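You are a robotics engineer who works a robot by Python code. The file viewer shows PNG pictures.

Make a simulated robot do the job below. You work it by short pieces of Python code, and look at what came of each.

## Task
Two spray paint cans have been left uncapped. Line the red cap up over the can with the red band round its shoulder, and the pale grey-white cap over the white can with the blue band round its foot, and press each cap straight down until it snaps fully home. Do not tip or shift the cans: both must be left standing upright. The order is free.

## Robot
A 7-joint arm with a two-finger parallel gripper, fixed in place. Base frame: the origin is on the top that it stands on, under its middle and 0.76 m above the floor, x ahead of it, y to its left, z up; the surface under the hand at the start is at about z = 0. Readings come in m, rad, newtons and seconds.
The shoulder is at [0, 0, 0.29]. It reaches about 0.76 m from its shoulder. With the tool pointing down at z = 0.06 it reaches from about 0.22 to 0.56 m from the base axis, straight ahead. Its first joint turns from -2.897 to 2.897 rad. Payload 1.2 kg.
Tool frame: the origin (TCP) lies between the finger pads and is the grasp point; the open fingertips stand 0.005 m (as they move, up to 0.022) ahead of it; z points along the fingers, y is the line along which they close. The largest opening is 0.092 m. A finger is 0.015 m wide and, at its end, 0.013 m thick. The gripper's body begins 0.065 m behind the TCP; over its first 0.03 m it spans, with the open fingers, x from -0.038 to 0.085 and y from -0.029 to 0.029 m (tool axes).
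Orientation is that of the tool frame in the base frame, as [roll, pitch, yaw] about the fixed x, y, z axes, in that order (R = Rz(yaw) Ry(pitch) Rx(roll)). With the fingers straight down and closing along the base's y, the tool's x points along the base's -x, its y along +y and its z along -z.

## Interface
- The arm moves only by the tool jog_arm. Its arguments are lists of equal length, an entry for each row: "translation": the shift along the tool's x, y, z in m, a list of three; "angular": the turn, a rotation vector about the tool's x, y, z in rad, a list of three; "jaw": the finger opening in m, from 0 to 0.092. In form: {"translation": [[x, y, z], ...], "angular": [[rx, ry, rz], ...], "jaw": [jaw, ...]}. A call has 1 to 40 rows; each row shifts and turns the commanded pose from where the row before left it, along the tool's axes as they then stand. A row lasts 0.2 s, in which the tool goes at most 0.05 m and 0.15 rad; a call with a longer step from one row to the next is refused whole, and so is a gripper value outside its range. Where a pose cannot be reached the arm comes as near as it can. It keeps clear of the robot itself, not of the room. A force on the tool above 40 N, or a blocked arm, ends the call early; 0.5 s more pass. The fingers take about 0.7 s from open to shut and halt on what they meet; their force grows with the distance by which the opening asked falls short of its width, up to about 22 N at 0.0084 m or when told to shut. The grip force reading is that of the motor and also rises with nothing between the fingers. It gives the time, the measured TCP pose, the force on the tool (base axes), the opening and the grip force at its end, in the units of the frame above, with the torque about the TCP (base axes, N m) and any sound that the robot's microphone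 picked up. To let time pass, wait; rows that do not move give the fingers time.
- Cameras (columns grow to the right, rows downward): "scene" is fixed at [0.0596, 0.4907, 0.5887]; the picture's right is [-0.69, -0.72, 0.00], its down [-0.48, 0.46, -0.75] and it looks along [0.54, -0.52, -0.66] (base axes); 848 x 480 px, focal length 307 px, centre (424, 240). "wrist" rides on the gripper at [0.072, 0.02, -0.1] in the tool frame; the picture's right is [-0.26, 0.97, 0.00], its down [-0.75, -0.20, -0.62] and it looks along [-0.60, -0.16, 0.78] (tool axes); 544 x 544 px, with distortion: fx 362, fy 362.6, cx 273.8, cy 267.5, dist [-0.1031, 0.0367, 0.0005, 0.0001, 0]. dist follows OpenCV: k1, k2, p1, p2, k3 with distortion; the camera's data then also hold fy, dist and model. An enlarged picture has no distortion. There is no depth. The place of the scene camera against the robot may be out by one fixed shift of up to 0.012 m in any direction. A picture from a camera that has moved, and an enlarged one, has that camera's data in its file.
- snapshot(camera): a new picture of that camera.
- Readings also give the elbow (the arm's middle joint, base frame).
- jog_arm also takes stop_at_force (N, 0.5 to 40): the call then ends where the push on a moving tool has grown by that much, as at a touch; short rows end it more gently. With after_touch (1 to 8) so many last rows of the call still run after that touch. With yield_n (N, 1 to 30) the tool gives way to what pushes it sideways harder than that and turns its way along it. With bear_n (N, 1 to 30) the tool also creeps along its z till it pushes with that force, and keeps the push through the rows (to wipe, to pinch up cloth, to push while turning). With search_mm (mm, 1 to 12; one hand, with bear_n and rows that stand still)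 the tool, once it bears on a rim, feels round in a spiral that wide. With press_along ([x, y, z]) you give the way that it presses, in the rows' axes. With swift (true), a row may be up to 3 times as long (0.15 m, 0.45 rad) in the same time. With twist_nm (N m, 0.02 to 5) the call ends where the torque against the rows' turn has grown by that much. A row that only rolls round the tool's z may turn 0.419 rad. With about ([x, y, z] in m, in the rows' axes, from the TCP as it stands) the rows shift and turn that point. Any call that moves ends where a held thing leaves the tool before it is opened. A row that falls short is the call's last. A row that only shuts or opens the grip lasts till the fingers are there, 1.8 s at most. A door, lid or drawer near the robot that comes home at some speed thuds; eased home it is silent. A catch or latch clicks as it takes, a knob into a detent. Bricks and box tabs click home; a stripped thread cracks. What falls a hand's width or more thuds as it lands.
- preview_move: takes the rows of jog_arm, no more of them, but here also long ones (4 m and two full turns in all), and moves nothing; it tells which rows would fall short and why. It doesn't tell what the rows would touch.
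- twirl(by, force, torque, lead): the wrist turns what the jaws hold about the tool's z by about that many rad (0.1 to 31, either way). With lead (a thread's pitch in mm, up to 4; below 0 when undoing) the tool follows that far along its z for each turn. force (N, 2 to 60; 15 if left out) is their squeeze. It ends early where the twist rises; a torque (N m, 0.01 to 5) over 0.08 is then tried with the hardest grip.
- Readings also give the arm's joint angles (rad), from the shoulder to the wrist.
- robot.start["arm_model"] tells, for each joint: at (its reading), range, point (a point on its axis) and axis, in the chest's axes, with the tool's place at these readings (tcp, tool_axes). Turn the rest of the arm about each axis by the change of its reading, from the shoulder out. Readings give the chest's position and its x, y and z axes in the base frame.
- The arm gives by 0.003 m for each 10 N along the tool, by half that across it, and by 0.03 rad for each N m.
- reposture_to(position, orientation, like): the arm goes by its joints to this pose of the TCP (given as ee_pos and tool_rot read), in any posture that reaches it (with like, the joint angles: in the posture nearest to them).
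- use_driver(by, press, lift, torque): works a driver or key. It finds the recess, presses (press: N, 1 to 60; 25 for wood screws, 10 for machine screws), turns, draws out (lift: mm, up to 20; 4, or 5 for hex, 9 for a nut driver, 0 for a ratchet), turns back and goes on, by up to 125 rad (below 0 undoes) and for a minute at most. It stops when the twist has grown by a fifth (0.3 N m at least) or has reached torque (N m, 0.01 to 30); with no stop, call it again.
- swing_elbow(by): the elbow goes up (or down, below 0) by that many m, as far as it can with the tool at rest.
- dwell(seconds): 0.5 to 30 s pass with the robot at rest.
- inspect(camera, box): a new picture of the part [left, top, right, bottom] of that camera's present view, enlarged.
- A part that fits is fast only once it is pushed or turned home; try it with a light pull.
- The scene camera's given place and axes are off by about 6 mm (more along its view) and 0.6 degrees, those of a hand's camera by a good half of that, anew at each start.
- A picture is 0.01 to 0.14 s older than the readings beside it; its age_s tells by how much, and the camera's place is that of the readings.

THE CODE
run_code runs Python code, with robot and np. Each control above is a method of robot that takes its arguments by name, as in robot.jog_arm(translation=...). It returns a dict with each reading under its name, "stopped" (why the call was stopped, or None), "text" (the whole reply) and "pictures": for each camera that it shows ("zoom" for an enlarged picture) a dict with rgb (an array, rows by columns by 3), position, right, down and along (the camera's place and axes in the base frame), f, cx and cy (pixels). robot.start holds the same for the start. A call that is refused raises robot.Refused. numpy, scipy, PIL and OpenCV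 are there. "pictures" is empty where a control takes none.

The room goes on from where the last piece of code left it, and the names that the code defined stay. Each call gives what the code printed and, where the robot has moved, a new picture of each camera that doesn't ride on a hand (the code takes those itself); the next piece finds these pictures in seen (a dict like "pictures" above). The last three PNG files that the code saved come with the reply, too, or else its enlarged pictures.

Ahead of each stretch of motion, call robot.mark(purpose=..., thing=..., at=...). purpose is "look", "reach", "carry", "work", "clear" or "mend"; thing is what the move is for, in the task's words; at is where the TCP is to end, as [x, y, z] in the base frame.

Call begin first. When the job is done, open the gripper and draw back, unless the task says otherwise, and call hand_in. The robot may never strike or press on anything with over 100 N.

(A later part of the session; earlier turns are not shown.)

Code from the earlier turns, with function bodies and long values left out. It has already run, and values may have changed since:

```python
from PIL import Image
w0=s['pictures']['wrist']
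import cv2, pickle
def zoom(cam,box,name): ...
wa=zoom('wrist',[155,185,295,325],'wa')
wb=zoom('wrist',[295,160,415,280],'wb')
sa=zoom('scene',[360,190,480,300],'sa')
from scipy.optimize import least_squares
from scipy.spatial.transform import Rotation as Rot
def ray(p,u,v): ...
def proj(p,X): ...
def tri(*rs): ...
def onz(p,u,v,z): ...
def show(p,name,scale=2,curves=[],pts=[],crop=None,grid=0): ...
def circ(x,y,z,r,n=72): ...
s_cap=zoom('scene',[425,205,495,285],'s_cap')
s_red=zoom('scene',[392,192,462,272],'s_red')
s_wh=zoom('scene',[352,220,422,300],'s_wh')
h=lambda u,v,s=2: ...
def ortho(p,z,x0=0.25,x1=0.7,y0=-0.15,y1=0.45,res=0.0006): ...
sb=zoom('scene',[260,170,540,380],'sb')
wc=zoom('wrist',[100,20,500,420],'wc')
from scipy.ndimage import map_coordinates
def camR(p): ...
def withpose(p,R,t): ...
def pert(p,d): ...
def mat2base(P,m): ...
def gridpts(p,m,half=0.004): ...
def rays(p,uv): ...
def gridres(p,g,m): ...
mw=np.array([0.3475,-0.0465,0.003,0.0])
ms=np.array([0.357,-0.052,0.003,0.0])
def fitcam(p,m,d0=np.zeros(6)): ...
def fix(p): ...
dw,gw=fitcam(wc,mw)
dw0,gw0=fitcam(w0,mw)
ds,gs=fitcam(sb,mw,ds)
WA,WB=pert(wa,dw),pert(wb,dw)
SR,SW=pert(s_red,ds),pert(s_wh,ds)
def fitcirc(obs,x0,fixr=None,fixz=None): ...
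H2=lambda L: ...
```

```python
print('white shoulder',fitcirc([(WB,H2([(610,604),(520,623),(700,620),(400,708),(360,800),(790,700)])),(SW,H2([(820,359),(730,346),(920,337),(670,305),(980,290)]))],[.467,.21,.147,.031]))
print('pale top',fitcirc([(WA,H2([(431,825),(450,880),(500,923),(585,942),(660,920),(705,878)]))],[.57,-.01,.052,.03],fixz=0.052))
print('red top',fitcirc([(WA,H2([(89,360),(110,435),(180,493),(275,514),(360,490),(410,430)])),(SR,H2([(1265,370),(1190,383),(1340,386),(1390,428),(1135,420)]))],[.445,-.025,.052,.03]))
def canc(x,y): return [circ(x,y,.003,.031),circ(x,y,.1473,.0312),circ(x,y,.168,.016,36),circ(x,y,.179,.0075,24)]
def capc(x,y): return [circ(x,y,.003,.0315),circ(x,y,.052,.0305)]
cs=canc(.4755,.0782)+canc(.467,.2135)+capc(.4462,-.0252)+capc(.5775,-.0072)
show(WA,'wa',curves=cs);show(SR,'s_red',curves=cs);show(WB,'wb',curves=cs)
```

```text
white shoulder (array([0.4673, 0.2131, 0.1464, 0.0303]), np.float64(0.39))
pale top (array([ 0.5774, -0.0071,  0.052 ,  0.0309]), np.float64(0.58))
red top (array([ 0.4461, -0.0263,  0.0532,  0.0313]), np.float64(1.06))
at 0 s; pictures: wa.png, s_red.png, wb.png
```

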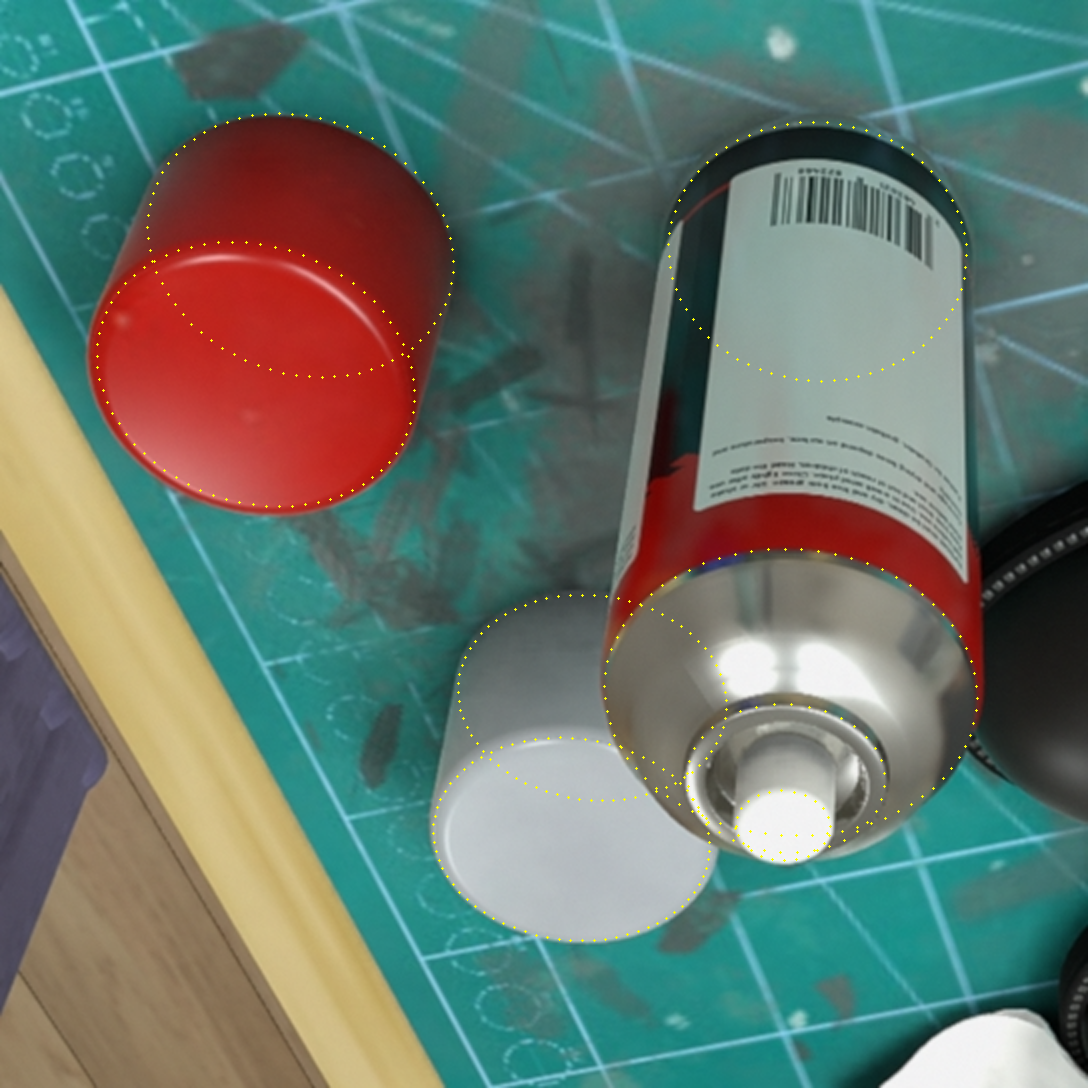

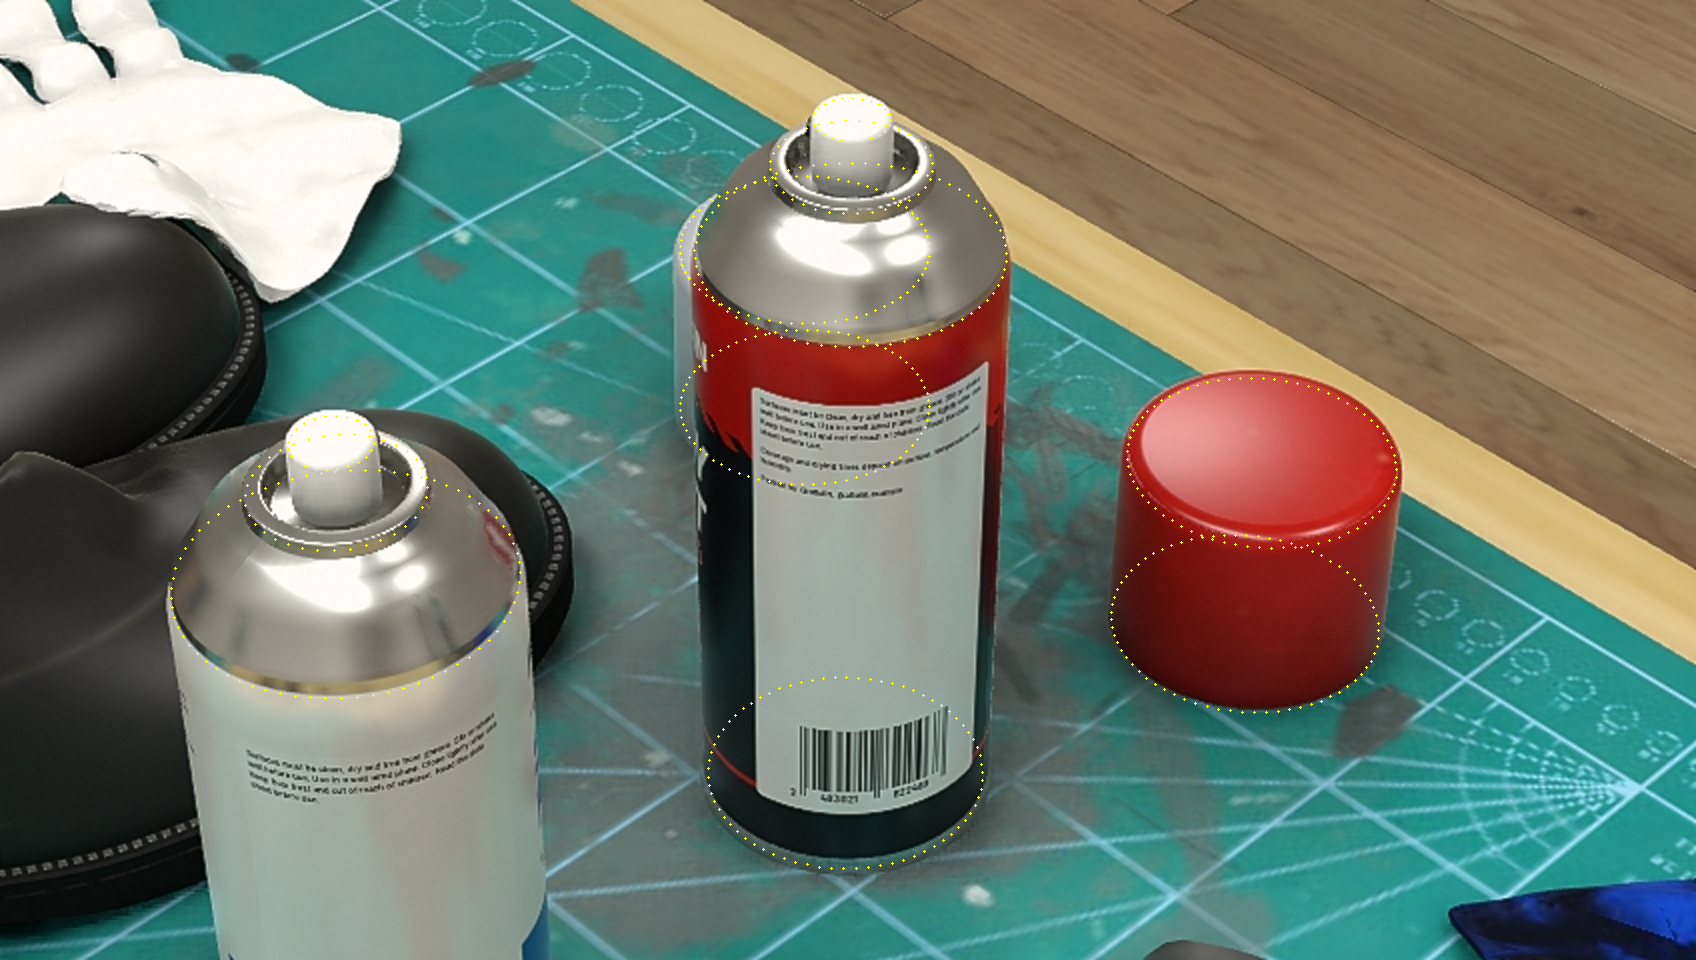

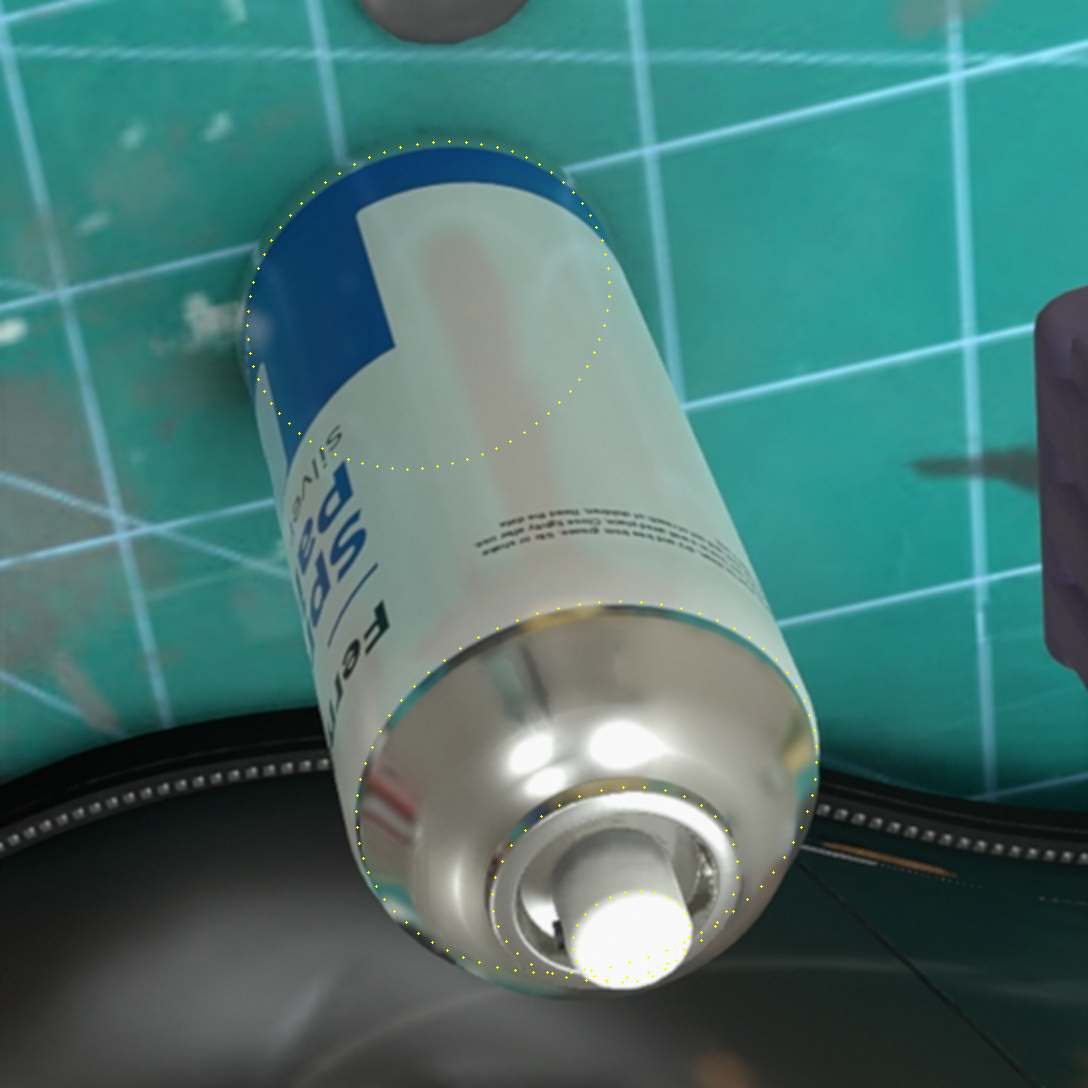

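```python
sg=fix(zoom('scene',[440,0,620,180],'sg'));SG=pert(sg,ds)
st=robot.start
def pose(r): return np.array(r['ee_pos']),Rot.from_euler('xyz',r['tool_rot']).as_matrix()
P0,R0=pose(st)
Rd=np.diag([-1.,1,-1])
def Rt(yaw,tilt=0):
    # tilt>0: fingers lean outward, about the closing line
    return Rot.from_euler('z',yaw,degrees=True).as_matrix()@Rot.from_euler('y',-tilt,degrees=True).as_matrix()@Rd
def rows(P,R,poses):
    T,A=[],[]
    for p,r in poses:
        T.append((R.T@(np.array(p)-P)).tolist());A.append(Rot.from_matrix(R.T@r).as_rotvec().tolist());P,R=np.array(p),r
    return T,A
def prev(P,R,poses):
    T,A=rows(P,R,poses)
    return robot.preview_move(translation=T,angular=A,jaw=[0.09]*len(T))['text']
print(Rt(35,10)[:,2])
for yaw,tilt in [(35,0),(35,5),(35,10),(35,15),(90,0)]:
    R=Rt(yaw,tilt)
    print(yaw,tilt,prev(P0,R0,[([.5,0,.26],R),([.577,-.007,.15],R),([.577,-.007,.035],R),([.577,-.007,.24],R),([.467,.213,.24],R),([.467,.213,.17],R)]))
tp=np.array([[0,.046,.005],[0,-.046,.005],[0,0,0],[-.038,.029,-.065],[-.038,-.029,-.065],[.085,.029,-.065],[.085,-.029,-.065],[.072,.02,-.1],[0,.07,-.03],[0,-.07,-.03]])
show(SG,'sg',pts=proj(SG,P0+tp@R0.T))
```

```text
sg {'position': array([0.0596, 0.4907, 0.5887]), 'right': array([-0.6939, -0.7201,  0.    ]), 'down': array([-0.4764,  0.4591, -0.7498]), 'along': array([ 0.5399, -0.5203, -0.6616]), 'f': 817.9, 'cx': 141.3, 'cy': 640.0, 'age_s': 0.076} (480, 848, 3)
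[ 0.1422  0.0996 -0.9848]
35 0 would fall short: row 2, 3, 4, 5 (row 2: the arm is stretched; short by 0.034 m and 0.0 rad; another posture of the arm reaches the last pose)
35 5 would fall short: row 2, 3, 4 (row 2: the arm is stretched; short by 0.006 m and 0.0 rad; another posture of the arm reaches the last pose)
35 10 would fall short: row 4 (row 4: the arm is stretched; short by 0.028 m and 0.0 rad; another posture of the arm reaches the last pose)
35 15 every row is in reach
90 0 would fall short: row 2, 3, 4, 5 (row 2: the arm is stretched; short by 0.034 m and 0.0 rad; another posture of the arm reaches the last pose)
at 0 s; pictures: scene, sg.png
```

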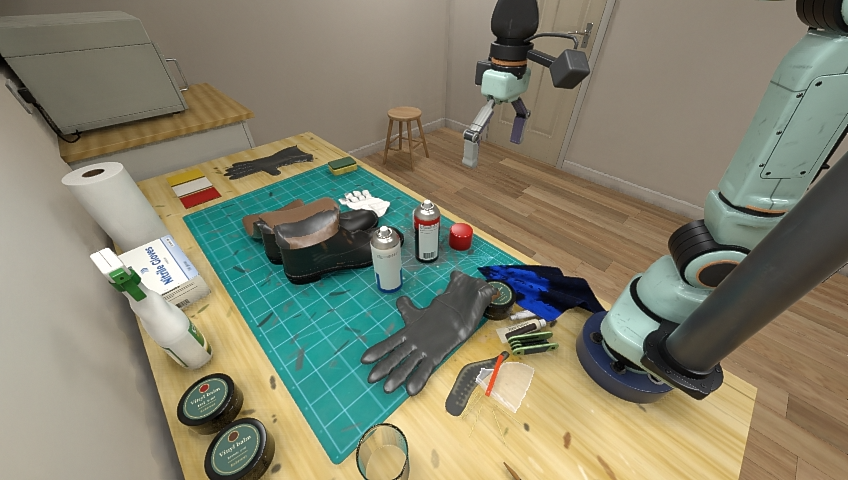

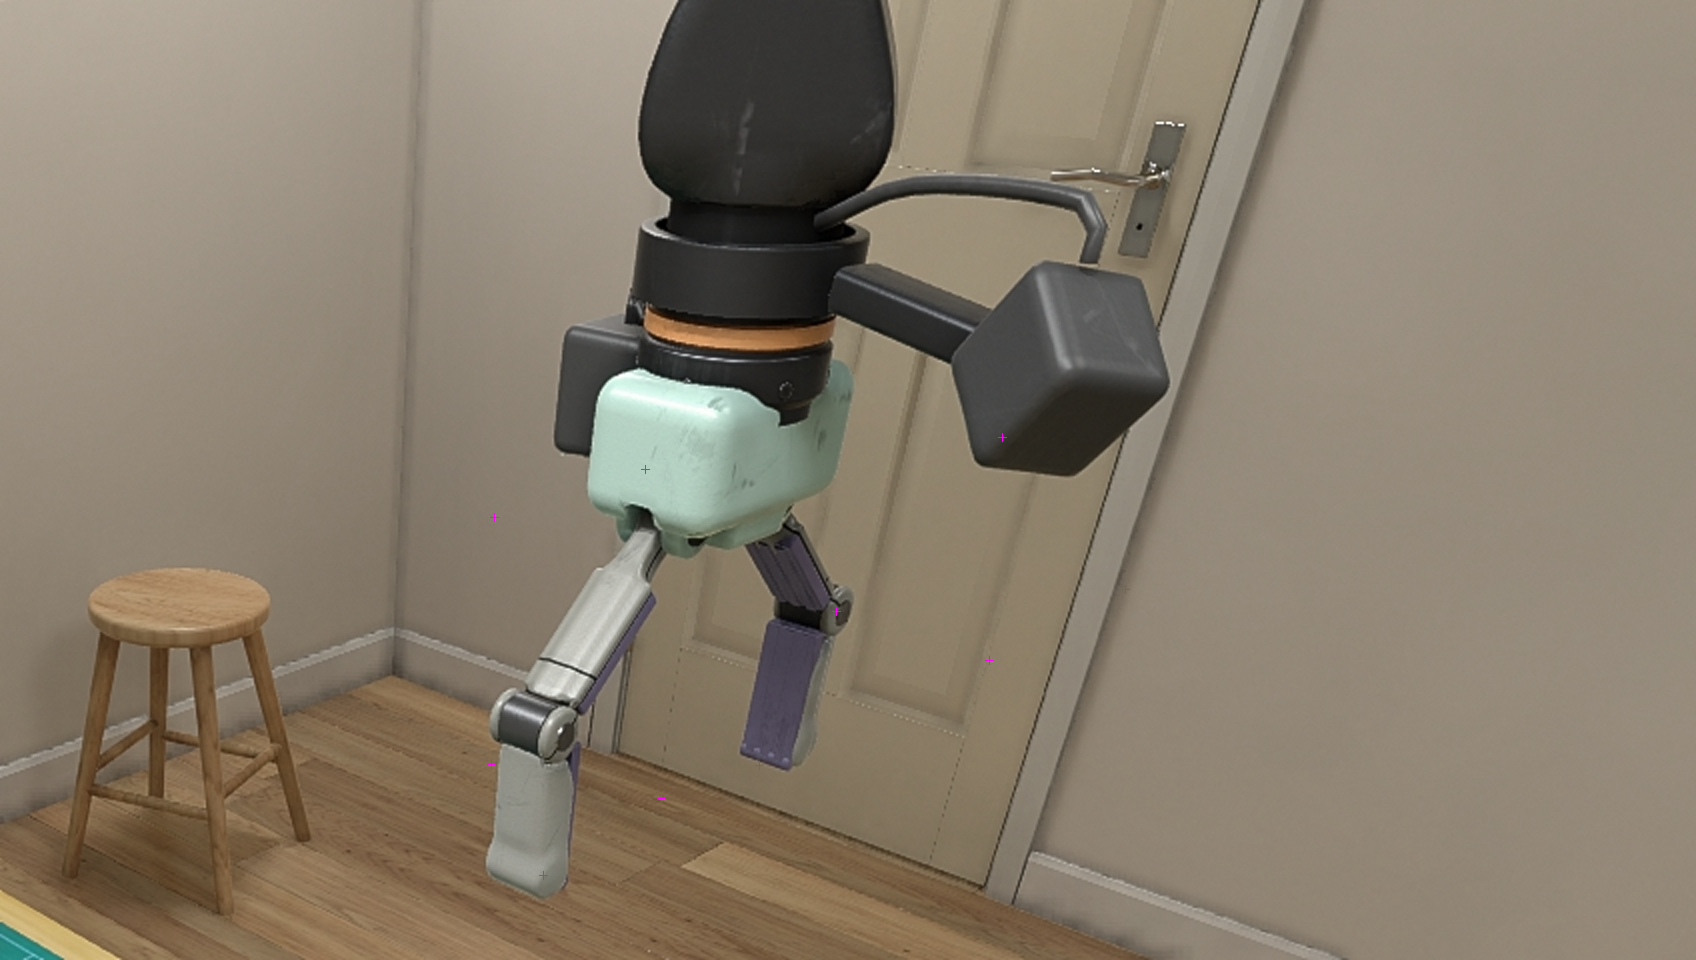

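```python
from scipy.spatial.transform import Slerp
from math import comb
cmd={'P':P0.copy(),'R':R0.copy(),'jaw':0.092}
def plan(ctrl,R1=None,jaw=None,step=0.042,rfrac=(0,0.85),nmin=2):
    P,R=cmd['P'],cmd['R'];R1=R if R1 is None else R1;jaw=cmd['jaw'] if jaw is None else jaw
    C=np.array([P]+[np.array(c,float) for c in ctrl]);n=len(C)-1
    t=np.linspace(0,1,400)
    B=sum(comb(n,i)*(t**i*(1-t)**(n-i))[:,None]*C[i] for i in range(n+1))
    L=np.r_[0,np.cumsum(np.linalg.norm(np.diff(B,axis=0),axis=1))]+t*1e-9
    sl=Slerp([0,1],Rot.from_matrix([R,R1]))
    for N in range(nmin,41):
        k=np.arange(N);v=np.minimum(1,np.minimum((k+1)/3,(N-k)/3.5));s=np.cumsum(v)/v.sum()
        pts=np.c_[[np.interp(s*L[-1],L,B[:,j]) for j in range(3)]].T
        u=np.clip((s-rfrac[0])/(rfrac[1]-rfrac[0]),0,1)
        poses=list(zip(pts,sl(u).as_matrix()))
        T,A=rows(P,R,poses)
        if np.linalg.norm(T,axis=1).max()<=step and np.linalg.norm(A,axis=1).max()<=0.13:break
    J=(cmd['jaw']+(jaw-cmd['jaw'])*np.clip(s*2,0,1)).tolist()
    return dict(T=T,A=A,J=J,poses=poses)
def brief(r):
    print({k:r[k] for k in ('t','ee_pos','tool_rot','ft_force','moment','width','finger_force','stopped')})
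def go(pl,check=True,**kw):
    global last
    if check:
        tx=robot.preview_move(translation=pl['T'],angular=pl['A'],jaw=pl['J'])['text']
        if 'every row' not in tx: raise Exception(tx)
    last=robot.jog_arm(translation=pl['T'],angular=pl['A'],jaw=pl['J'],**kw)
    cmd['P'],cmd['R']=pl['poses'][-1];cmd['jaw']=pl['J'][-1]
    print(last['text'])
    P,R=pose(last);print('err mm',(P-cmd['P'])*1000,'rot',Rot.from_matrix(R@cmd['R'].T).as_rotvec())
    return last
capR=np.array([.4463,-.0258]);canR=np.array([.4755,.0782]);capP=np.array([.577,-.007]);canW=np.array([.467,.2133])
tgt=[*capR,0.095]
pl=plan([[.40,-.03,.36],[*capR,.26],tgt],Rt(40))
print(np.array([p for p,_ in pl['poses']]))
robot.mark(purpose='reach',thing='red cap',at=[*capR,0.035])
go(pl)
w1=fix(robot.snapshot(camera='wrist')['pictures']['wrist']);r1=last
w1z=fix(zoom('wrist',[40,0,500,460],'w1z'))
show(w1,'w1',curves=capc(*capR)+capc(*capP)+canc(*canR))
```

```text
[[ 0.2742  0.1471  0.3996]
 [ 0.2891  0.1267  0.3941]
 [ 0.3118  0.097   0.384 ]
 [ 0.3347  0.0686  0.371 ]
 [ 0.3577  0.0423  0.3542]
 [ 0.3799  0.0192  0.3325]
 [ 0.4002  0.0007  0.3053]
 [ 0.4171 -0.0124  0.273 ]
 [ 0.4297 -0.0201  0.2373]
 [ 0.4383 -0.024   0.1997]
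 [ 0.4434 -0.0255  0.1613]
 [ 0.4456 -0.0258  0.1282]
 [ 0.4462 -0.0258  0.1061]
 [ 0.4463 -0.0258  0.095 ]]
t: 3.4
ee_pos: [0.4473, -0.0274, 0.0959]
tool_rot: [-3.136, -0.003, -2.444]
ft_force: [0.1, 0.2, -0.4]
moment: [0.03, -0.02, -0.01]
width: 0.0917
finger_force: 0.1
joint angles: [-0.138, 0.869, -0.368, 1.508, -0.38, 0.759, -0.534]
elbow: [0.2411, 0.0213, 0.4566]
joints allow a turn about the tool's z of: [4.538, -2.967]
chest position: [-0.0006, -0.0009, 0.2893]
chest axes: [[1.0, 0.0, 0.0], [0.0, 1.0, 0.0], [0.0, 0.0, 1.0]]
err mm [ 1.  -1.6  0.9] rot [-0.0062 -0.0013 -0.0005]
w1z {'position': array([ 0.3783, -0.0575,  0.1977]), 'right': array([-0.4191,  0.908 , -0.0078]), 'down': array([0.7071, 0.3318, 0.6244]), 'along': array([ 0.5695,  0.2561, -0.781 ]), 'f': 398.2, 'cx': 276.5, 'cy': 317.9, 'age_s': 0.024} (544, 544, 3)
at 3 s; pictures: scene, w1z.png, w1.png
```

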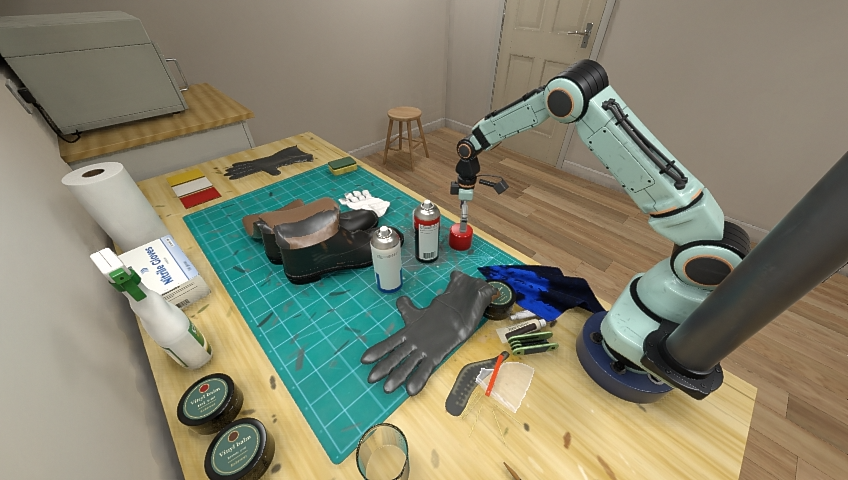

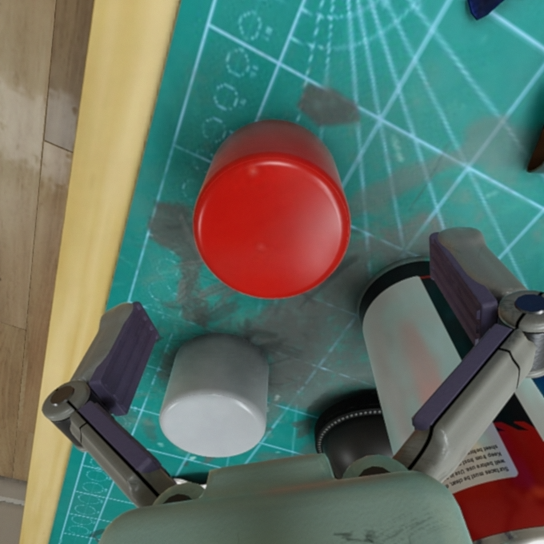

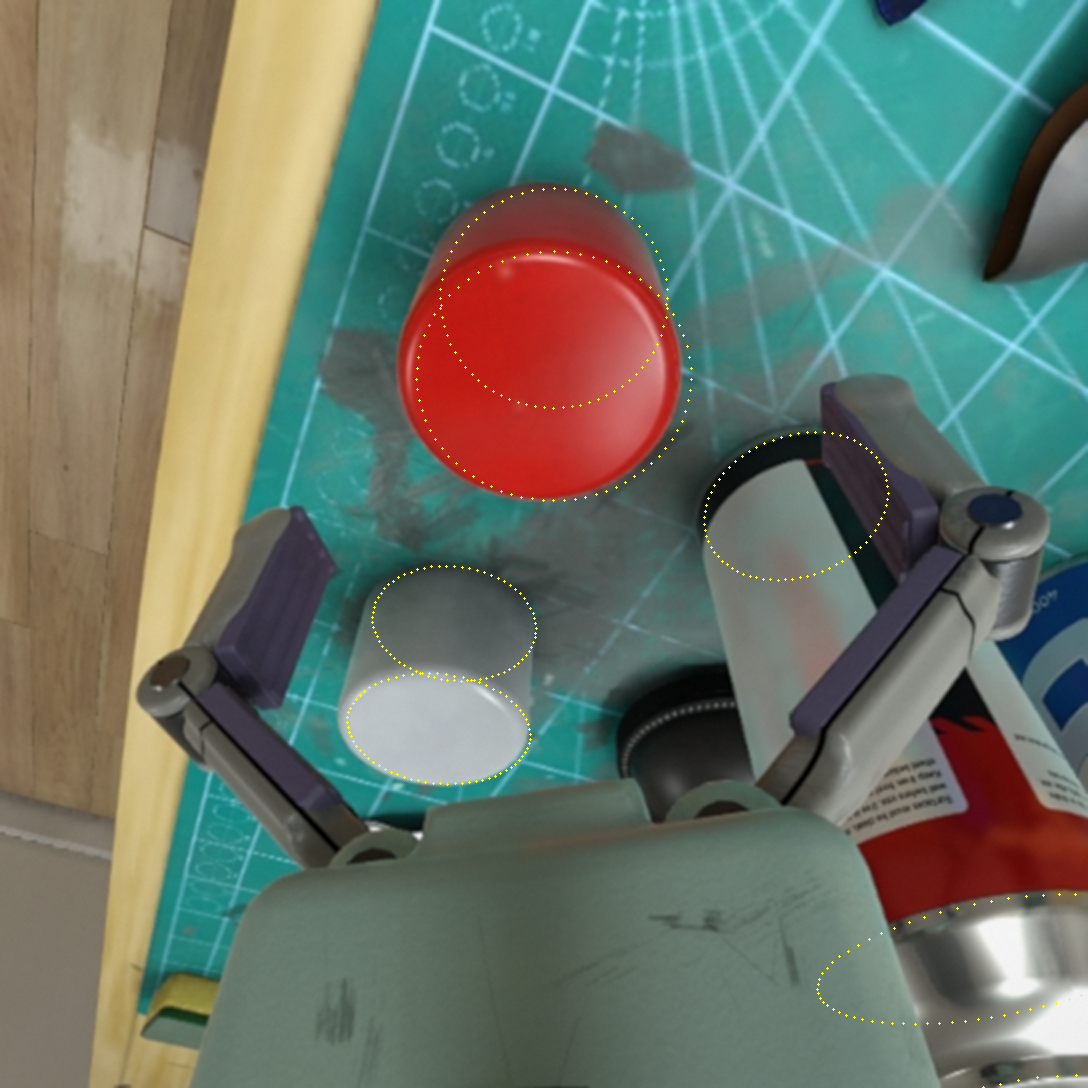

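```python
d1,g1=fitcam(w1z,mw,dw)
d1b,g1b=fitcam(w1,mw,dw)
views=[(wc,gw),(w1z,g1)]
def handeye(views):
    n=len(views)
    def f(x):
        d,m=x[:6],x[6:10];r=[]
        for i,(p,g) in enumerate(views):
            e=x[10+6*i:16+6*i]
            q=gridres(pert(p,d+e),g,m)/0.0002
            r.append(np.sign(q)*np.sqrt(np.log1p(q*q)))
            r.append(e/np.r_[[.0002]*3,[.0006]*3])
        r.append(d/np.r_[[.003]*3,[.005]*3]);r.append([(m[2]-0.002)/0.002])
        return np.concatenate(r)
    r=least_squares(f,np.r_[dw,mw,np.zeros(6*n)],x_scale=0.001)
    sd=np.sqrt(np.diag(np.linalg.inv(r.jac.T@r.jac)))
    print('d',r.x[:6],'sd',sd[:6]);print('mat',r.x[6:10],'delta',r.x[6:10]-mw,'sd',sd[6:10]);print(r.x[10:].reshape(-1,6))
    return r.x[:6],r.x[6:10]
dh,mh=handeye(views)
f1=fix(zoom('wrist',[60,235,200,375],'f1'));f2=fix(zoom('wrist',[395,175,535,315],'f2'))
P1,R1=pose(r1)
tp=np.array([[sx*.0075,sy*.046,.005] for sx in(1,-1) for sy in (1,-1)])
show(f1,'f1',pts=proj(pert(f1,dh),P1+tp@R1.T));show(f2,'f2',pts=proj(pert(f2,dh),P1+tp@R1.T))
s1=fix(zoom('scene',[425,180,505,260],'s1'))
show(s1,'s1',pts=proj(pert(s1,ds),P1+tp@R1.T-(mh-mw)[:3]))
```

```text
140 [ 0.0022  0.002   0.0004  0.0035  0.0006 -0.0017] 0.044272932916443464 mm
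138 [ 0.0023  0.0018  0.0003  0.003   0.0004 -0.0015] 0.06644053955417312 mm
d [ 0.0004  0.0036  0.0021  0.0036 -0.0022  0.0019] sd [0.0015 0.0013 0.0015 0.0005 0.0026 0.0032]
mat [ 0.3503 -0.0469  0.0018 -0.0056] delta [ 0.0028 -0.0004 -0.0012 -0.0056] sd [0.0015 0.0011 0.0017 0.0041]
[[-0.      0.0004 -0.0005 -0.0006  0.0006 -0.0005]
 [ 0.     -0.0004  0.0005  0.0007 -0.0006  0.0005]]
f1 {'position': array([ 0.3783, -0.0575,  0.1977]), 'right': array([-0.4191,  0.908 , -0.0078]), 'down': array([0.7071, 0.3318, 0.6244]), 'along': array([ 0.5695,  0.2561, -0.781 ]), 'f': 1324.9, 'cx': 815.6, 'cy': 129.0, 'age_s': 0.024} (544, 544, 3)
f2 {'position': array([ 0.3783, -0.0575,  0.1977]), 'right': array([-0.4191,  0.908 , -0.0078]), 'down': array([0.7071, 0.3318, 0.6244]), 'along': array([ 0.5695,  0.2561, -0.781 ]), 'f': 1288.5, 'cx': -436.5, 'cy': 357.0, 'age_s': 0.024} (544, 544, 3)
s1 {'position': array([0.0596, 0.4907, 0.5887]), 'right': array([-0.6939, -0.7201,  0.    ]), 'down': array([-0.4764,  0.4591, -0.7498]), 'along': array([ 0.5399, -0.5203, -0.6616]), 'f': 1840.2, 'cx': 178.0, 'cy': 360.0, 'age_s': 0.098} (480, 848, 3)
at 3 s; pictures: f1.png, f2.png, s1.png
```

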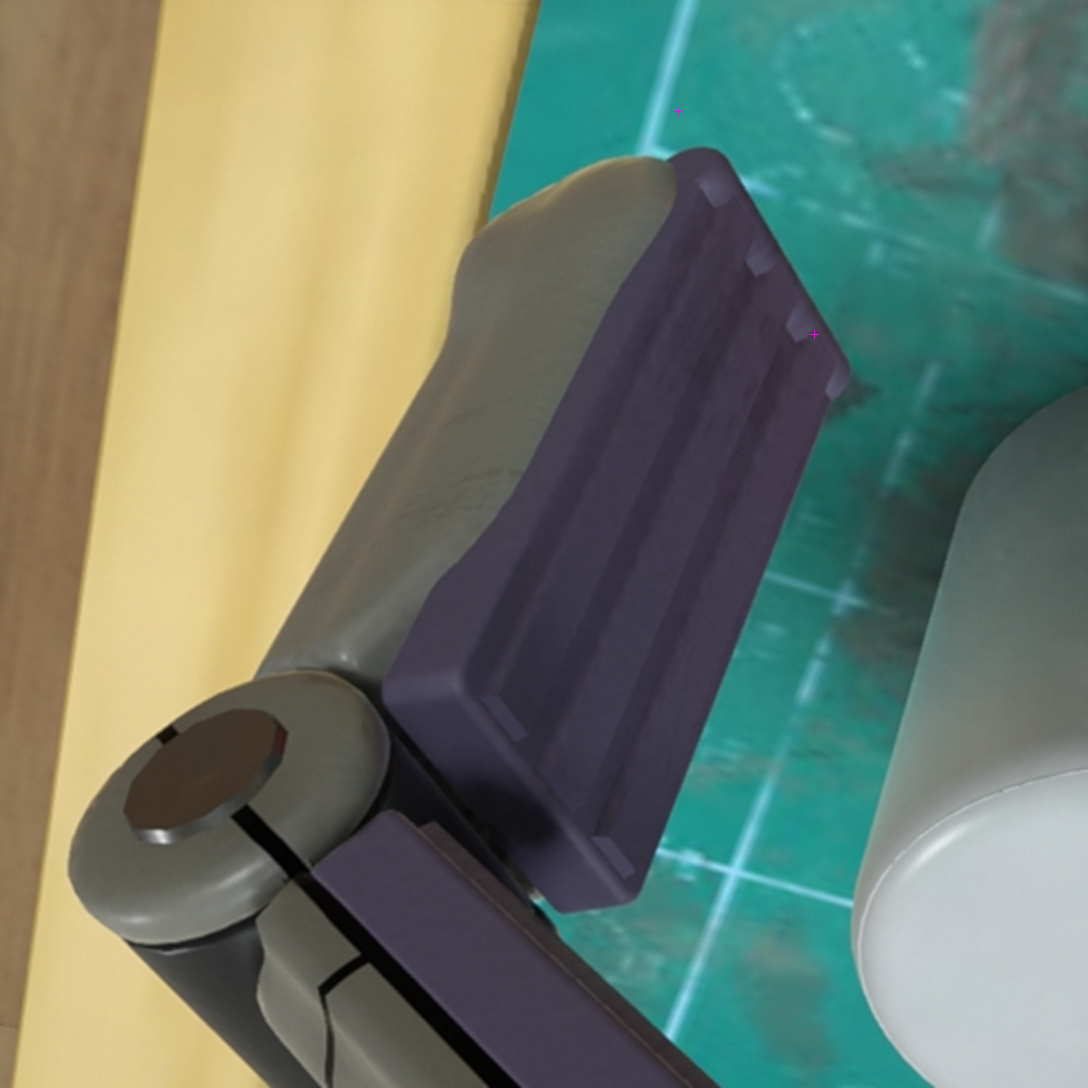

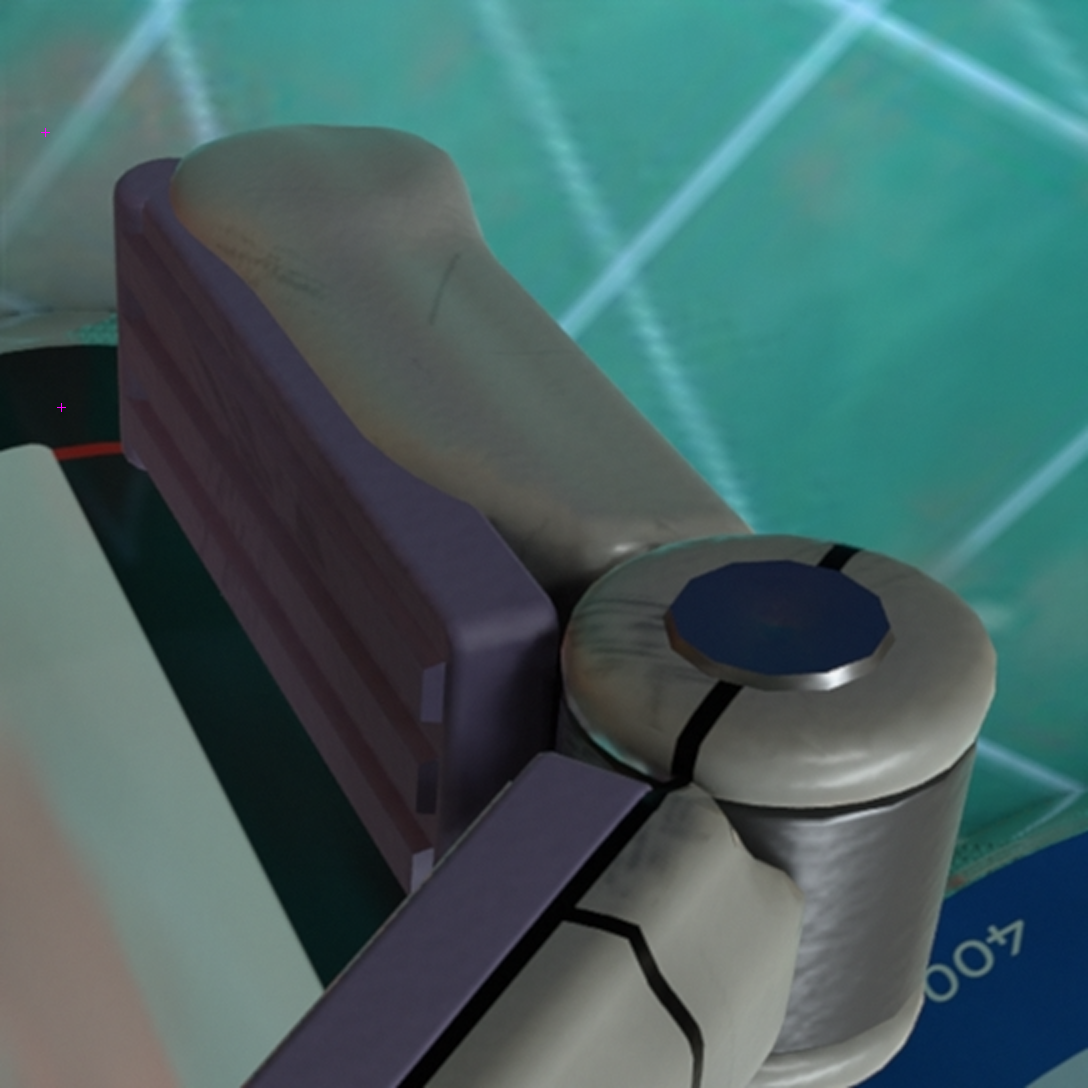

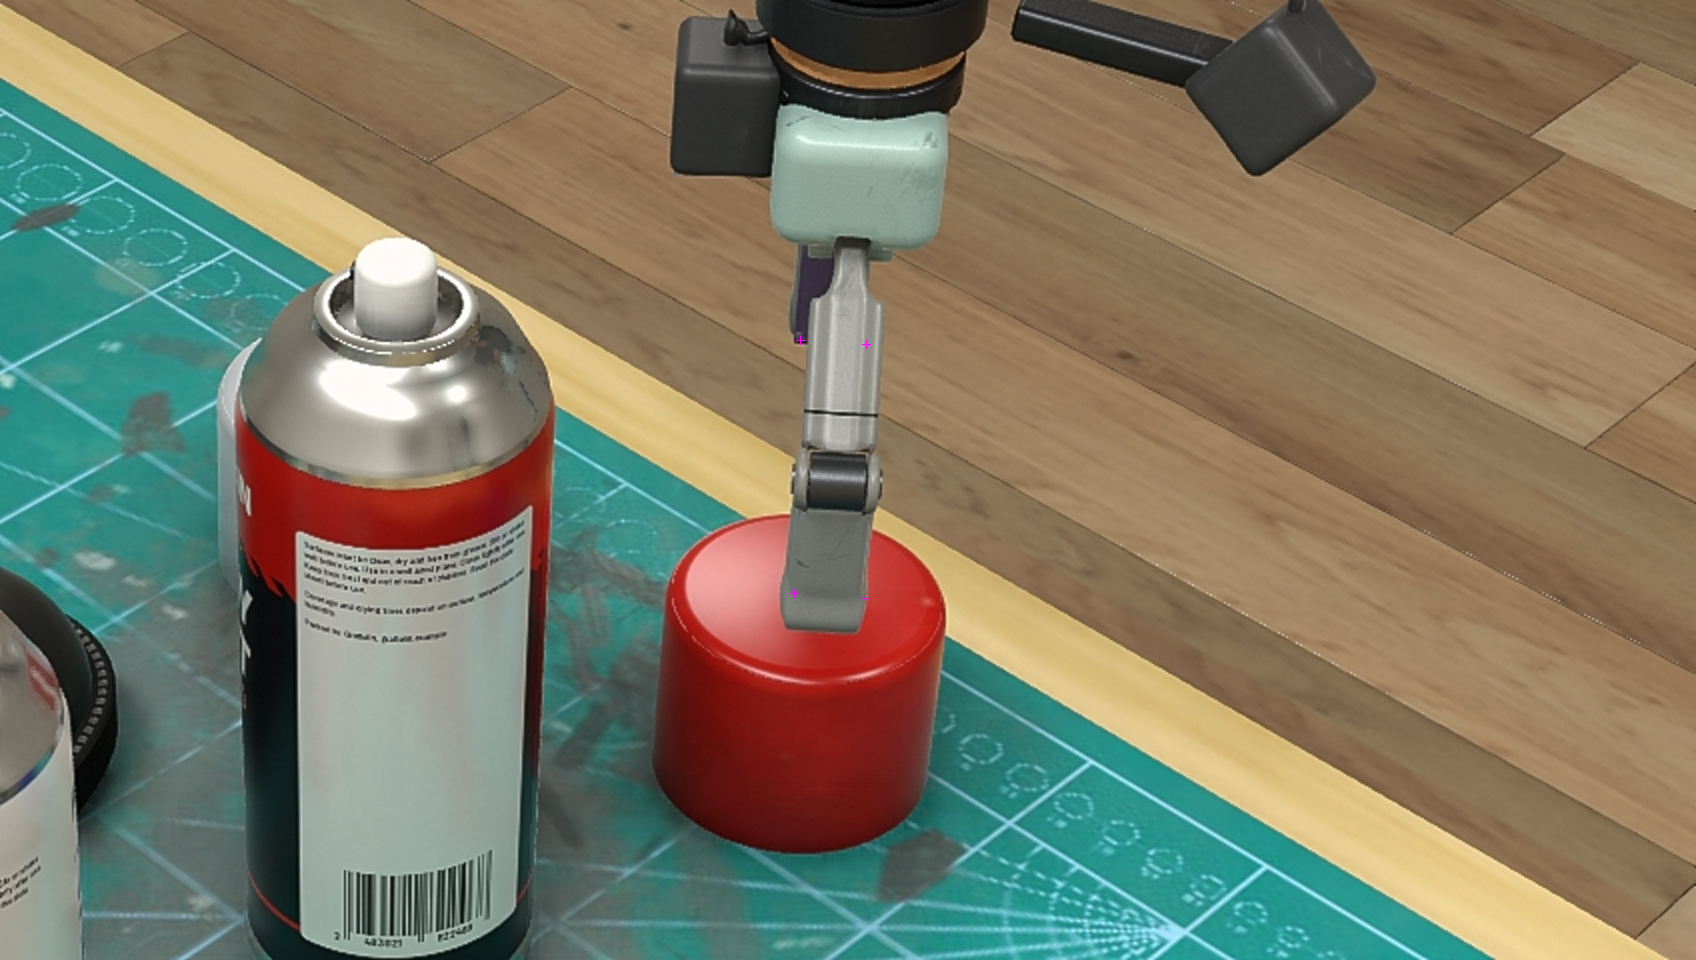

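```python
fobs=[(f1,h(718,148),(1,-1)),(f1,h(855,377),(-1,-1)),(f2,h(114,178),(1,1)),(f2,h(125,463),(-1,1))]
pins=[(f1,h(205,770),-1),(f2,h(778,617),1)]
S1=pert(s1,ds)
def b2w(P,m):  # base frame -> working (mw) frame of the mat
    P=np.atleast_2d(P)-m[:3];return P@Rot.from_euler('z',m[3]).as_matrix()+mw[:3]
def w2b(P,m):
    return (np.atleast_2d(P)-mw[:3])@Rot.from_euler('z',m[3]).as_matrix().T+m[:3]
def handeye2(views):
    n=len(views)
    def f(x):
        d,m=x[:6],x[6:10];r=[];hw,hg,tz,px,py,pz=x[10:16]
        for i,(p,g) in enumerate(views):
            e=x[16+6*i:22+6*i]
            q=gridres(pert(p,d+e),g,m)/0.0002
            r.append(np.sign(q)*np.sqrt(np.log1p(q*q)))
            r.append(e/np.r_[[.0005]*3,[.001]*3])
        for p,uv,(sx,sy) in fobs:
            r.append((proj(pert(p,d),P1+R1@[sx*hw,sy*hg,tz])[0]-uv)/2)
        for p,uv,sy in pins:
            r.append((proj(pert(p,d),P1+R1@[px,sy*py,pz])[0]-uv)/1.5)
        for sx,uv in ((-1,h(792,481)),(1,h(882,486))):
            r.append((proj(S1,b2w(P1+R1@[sx*px,py,pz],m))[0]-uv)/1.2)
        r.append((proj(SG,b2w(P0+R0@[px,py,pz],m))[0]-h(564,736))/1.5)
        r.append((proj(SG,b2w(P0+R0@[px,-py,pz],m))[0]-h(842,611))/1.5)
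        r.append([(hw-.0075)/.001,(hg-.046)/.001,(tz-.005)/.001])
        r.append(d/np.r_[[.003]*3,[.005]*3]);r.append([(m[2]-0.002)/0.002])
        return np.concatenate(r)
    r=least_squares(f,np.r_[dw,mw,.0075,.046,.005,.01,.056,-.035,np.zeros(6*n)],x_scale=0.001)
    sd=np.sqrt(np.diag(np.linalg.inv(r.jac.T@r.jac)))
    print('d',r.x[:6],'sd',sd[:6]);print('mat',r.x[6:10],'delta',r.x[6:10]-mw,'sd',sd[6:10]);print(r.x[10:].reshape(-1,6));print(r.fun[-30:].round(1))
    return r.x[:6],r.x[6:10]
dh,mh=handeye2(views)
def tcp_in_w(p,dfit,r):
    # TCP pose in the mat's working frame from a grid-fitted wrist picture
    P,R=pose(r);a=pert(p,dh);b=pert(p,dfit)
    Q=camR(b)@camR(a).T
    return b['position']+Q@(P-a['position']),Q@R
Pw,Rw=tcp_in_w(w1z,d1,r1);print('tcp in mat frame',Pw,Rw[:,2],'read',P1,R1[:,2])
W1=pert(w1z,d1)
def capc(x,y,z0=.003): return [circ(x,y,z0,.032),circ(x,y,z0+.049,.0315)]
show(W1,'w1',curves=capc(*capR)+capc(*capP)+canc(*canR))
print(w2b([*capR,.003],mh))
```

```text
d [-0.0025  0.0017  0.0025  0.0035  0.0008 -0.0017] sd [0.0002 0.0006 0.0009 0.0007 0.0011 0.0009]
mat [ 0.3501 -0.0495  0.0004 -0.0007] delta [ 0.0026 -0.003  -0.0026 -0.0007] sd [0.0004 0.0003 0.0009 0.0013]
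[[ 0.0078  0.0461  0.0045  0.0085  0.0562 -0.0333]
 [-0.0007  0.0012 -0.0001 -0.0004  0.0006 -0.0008]
 [ 0.0008 -0.0004  0.0005  0.0002 -0.0005  0.0006]]
[-0.1  0.3  0.1  0.6 -0.  -0.3 -0.4 -0.7 -0.2 -0.7  0.3  0.4  0.6 -1.2
 -1.6 -1.1  0.4  1.2  0.8  1.2  0.3  0.1 -0.5 -0.8  0.6  0.8  0.7  0.2
 -0.3 -0.8]
tcp in mat frame [ 0.4443 -0.0236  0.0978] [ 0.0013 -0.0063 -1.    ] read [ 0.4473 -0.0274  0.0959] [ 0.0013 -0.0062 -1.    ]
[[ 0.4489 -0.0289  0.0004]]
at 3 s; pictures: w1.png
```

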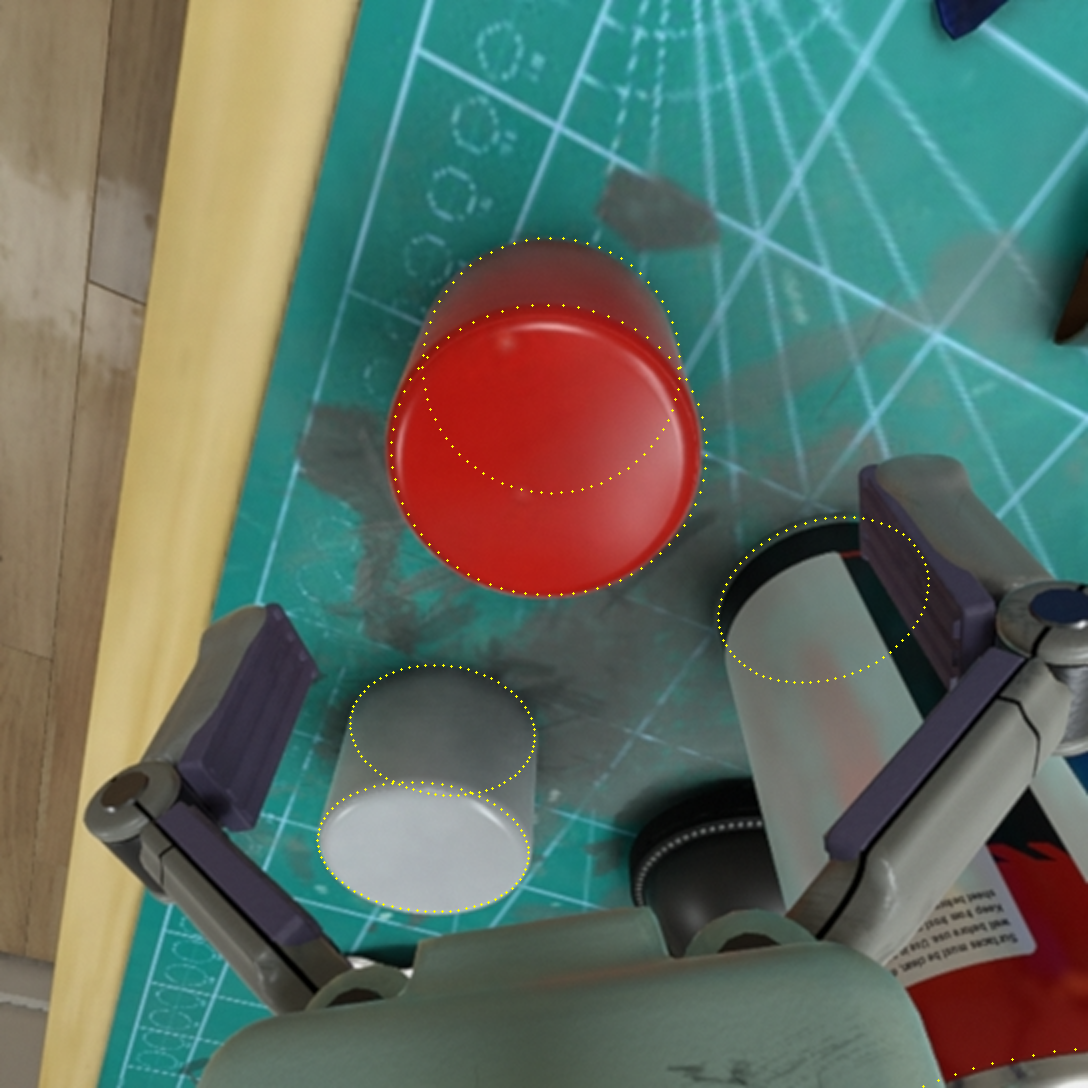

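```python
capR=np.array([.4465,-.0261])
t=cmd['P']+np.r_[capR-Pw[:2],0.035-Pw[2]]
robot.mark(purpose='reach',thing='red cap',at=t.tolist())
go(plan([t+[0,0,.03],t],jaw=0.084,step=0.022))
r2=last
w2z=fix(zoom('wrist',[40,0,500,460],'w2z'))
try:
    d2,g2=fitcam(w2z,mw,d1);Pw,Rw=tcp_in_w(w2z,d2,r2);print(Pw,Rw[:,2])
except Exception as e: print(e);d2=d1
show(pert(w2z,d2),'w2',curves=capc(*capR))
s2=fix(zoom('scene',[425,180,505,260],'s2'));show(pert(s2,ds),'s2',curves=capc(*capR))
```

```text
t: 5.0
ee_pos: [0.4493, -0.0294, 0.0337]
tool_rot: [-3.136, -0.003, -2.444]
ft_force: [0.0, -0.3, -0.2]
moment: [0.0, 0.01, -0.03]
width: 0.0844
finger_force: 0.0
joint angles: [-0.119, 1.025, -0.346, 1.471, -0.361, 0.639, -0.541]
elbow: [0.2631, 0.0234, 0.416]
joints allow a turn about the tool's z of: [4.538, -2.967]
chest position: [-0.0006, -0.0009, 0.2893]
chest axes: [[1.0, 0.0, 0.0], [0.0, 1.0, 0.0], [0.0, 0.0, 1.0]]
err mm [ 0.8498 -1.0889  1.4583] rot [-0.0062 -0.0013 -0.0005]
w2z {'position': array([ 0.3805, -0.0608,  0.1338]), 'right': array([-0.4193,  0.9078, -0.0044]), 'down': array([0.7085, 0.3303, 0.6236]), 'along': array([ 0.5677,  0.2584, -0.7817]), 'f': 398.2, 'cx': 276.5, 'cy': 317.9, 'age_s': 0.037} (544, 544, 3)
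61 [ 0.0032  0.0026 -0.0001  0.0029 -0.0035 -0.0042] 0.04793575895549462 mm
[ 0.4464 -0.025   0.0363] [ 0.0039 -0.0104 -0.9999]
s2 {'position': array([0.0596, 0.4907, 0.5887]), 'right': array([-0.6939, -0.7201,  0.    ]), 'down': array([-0.4764,  0.4591, -0.7498]), 'along': array([ 0.5399, -0.5203, -0.6616]), 'f': 1840.2, 'cx': 178.0, 'cy': 360.0, 'age_s': 0.111} (480, 848, 3)
at 5 s; pictures: scene, w2z.png, w2.png, s2.png
```

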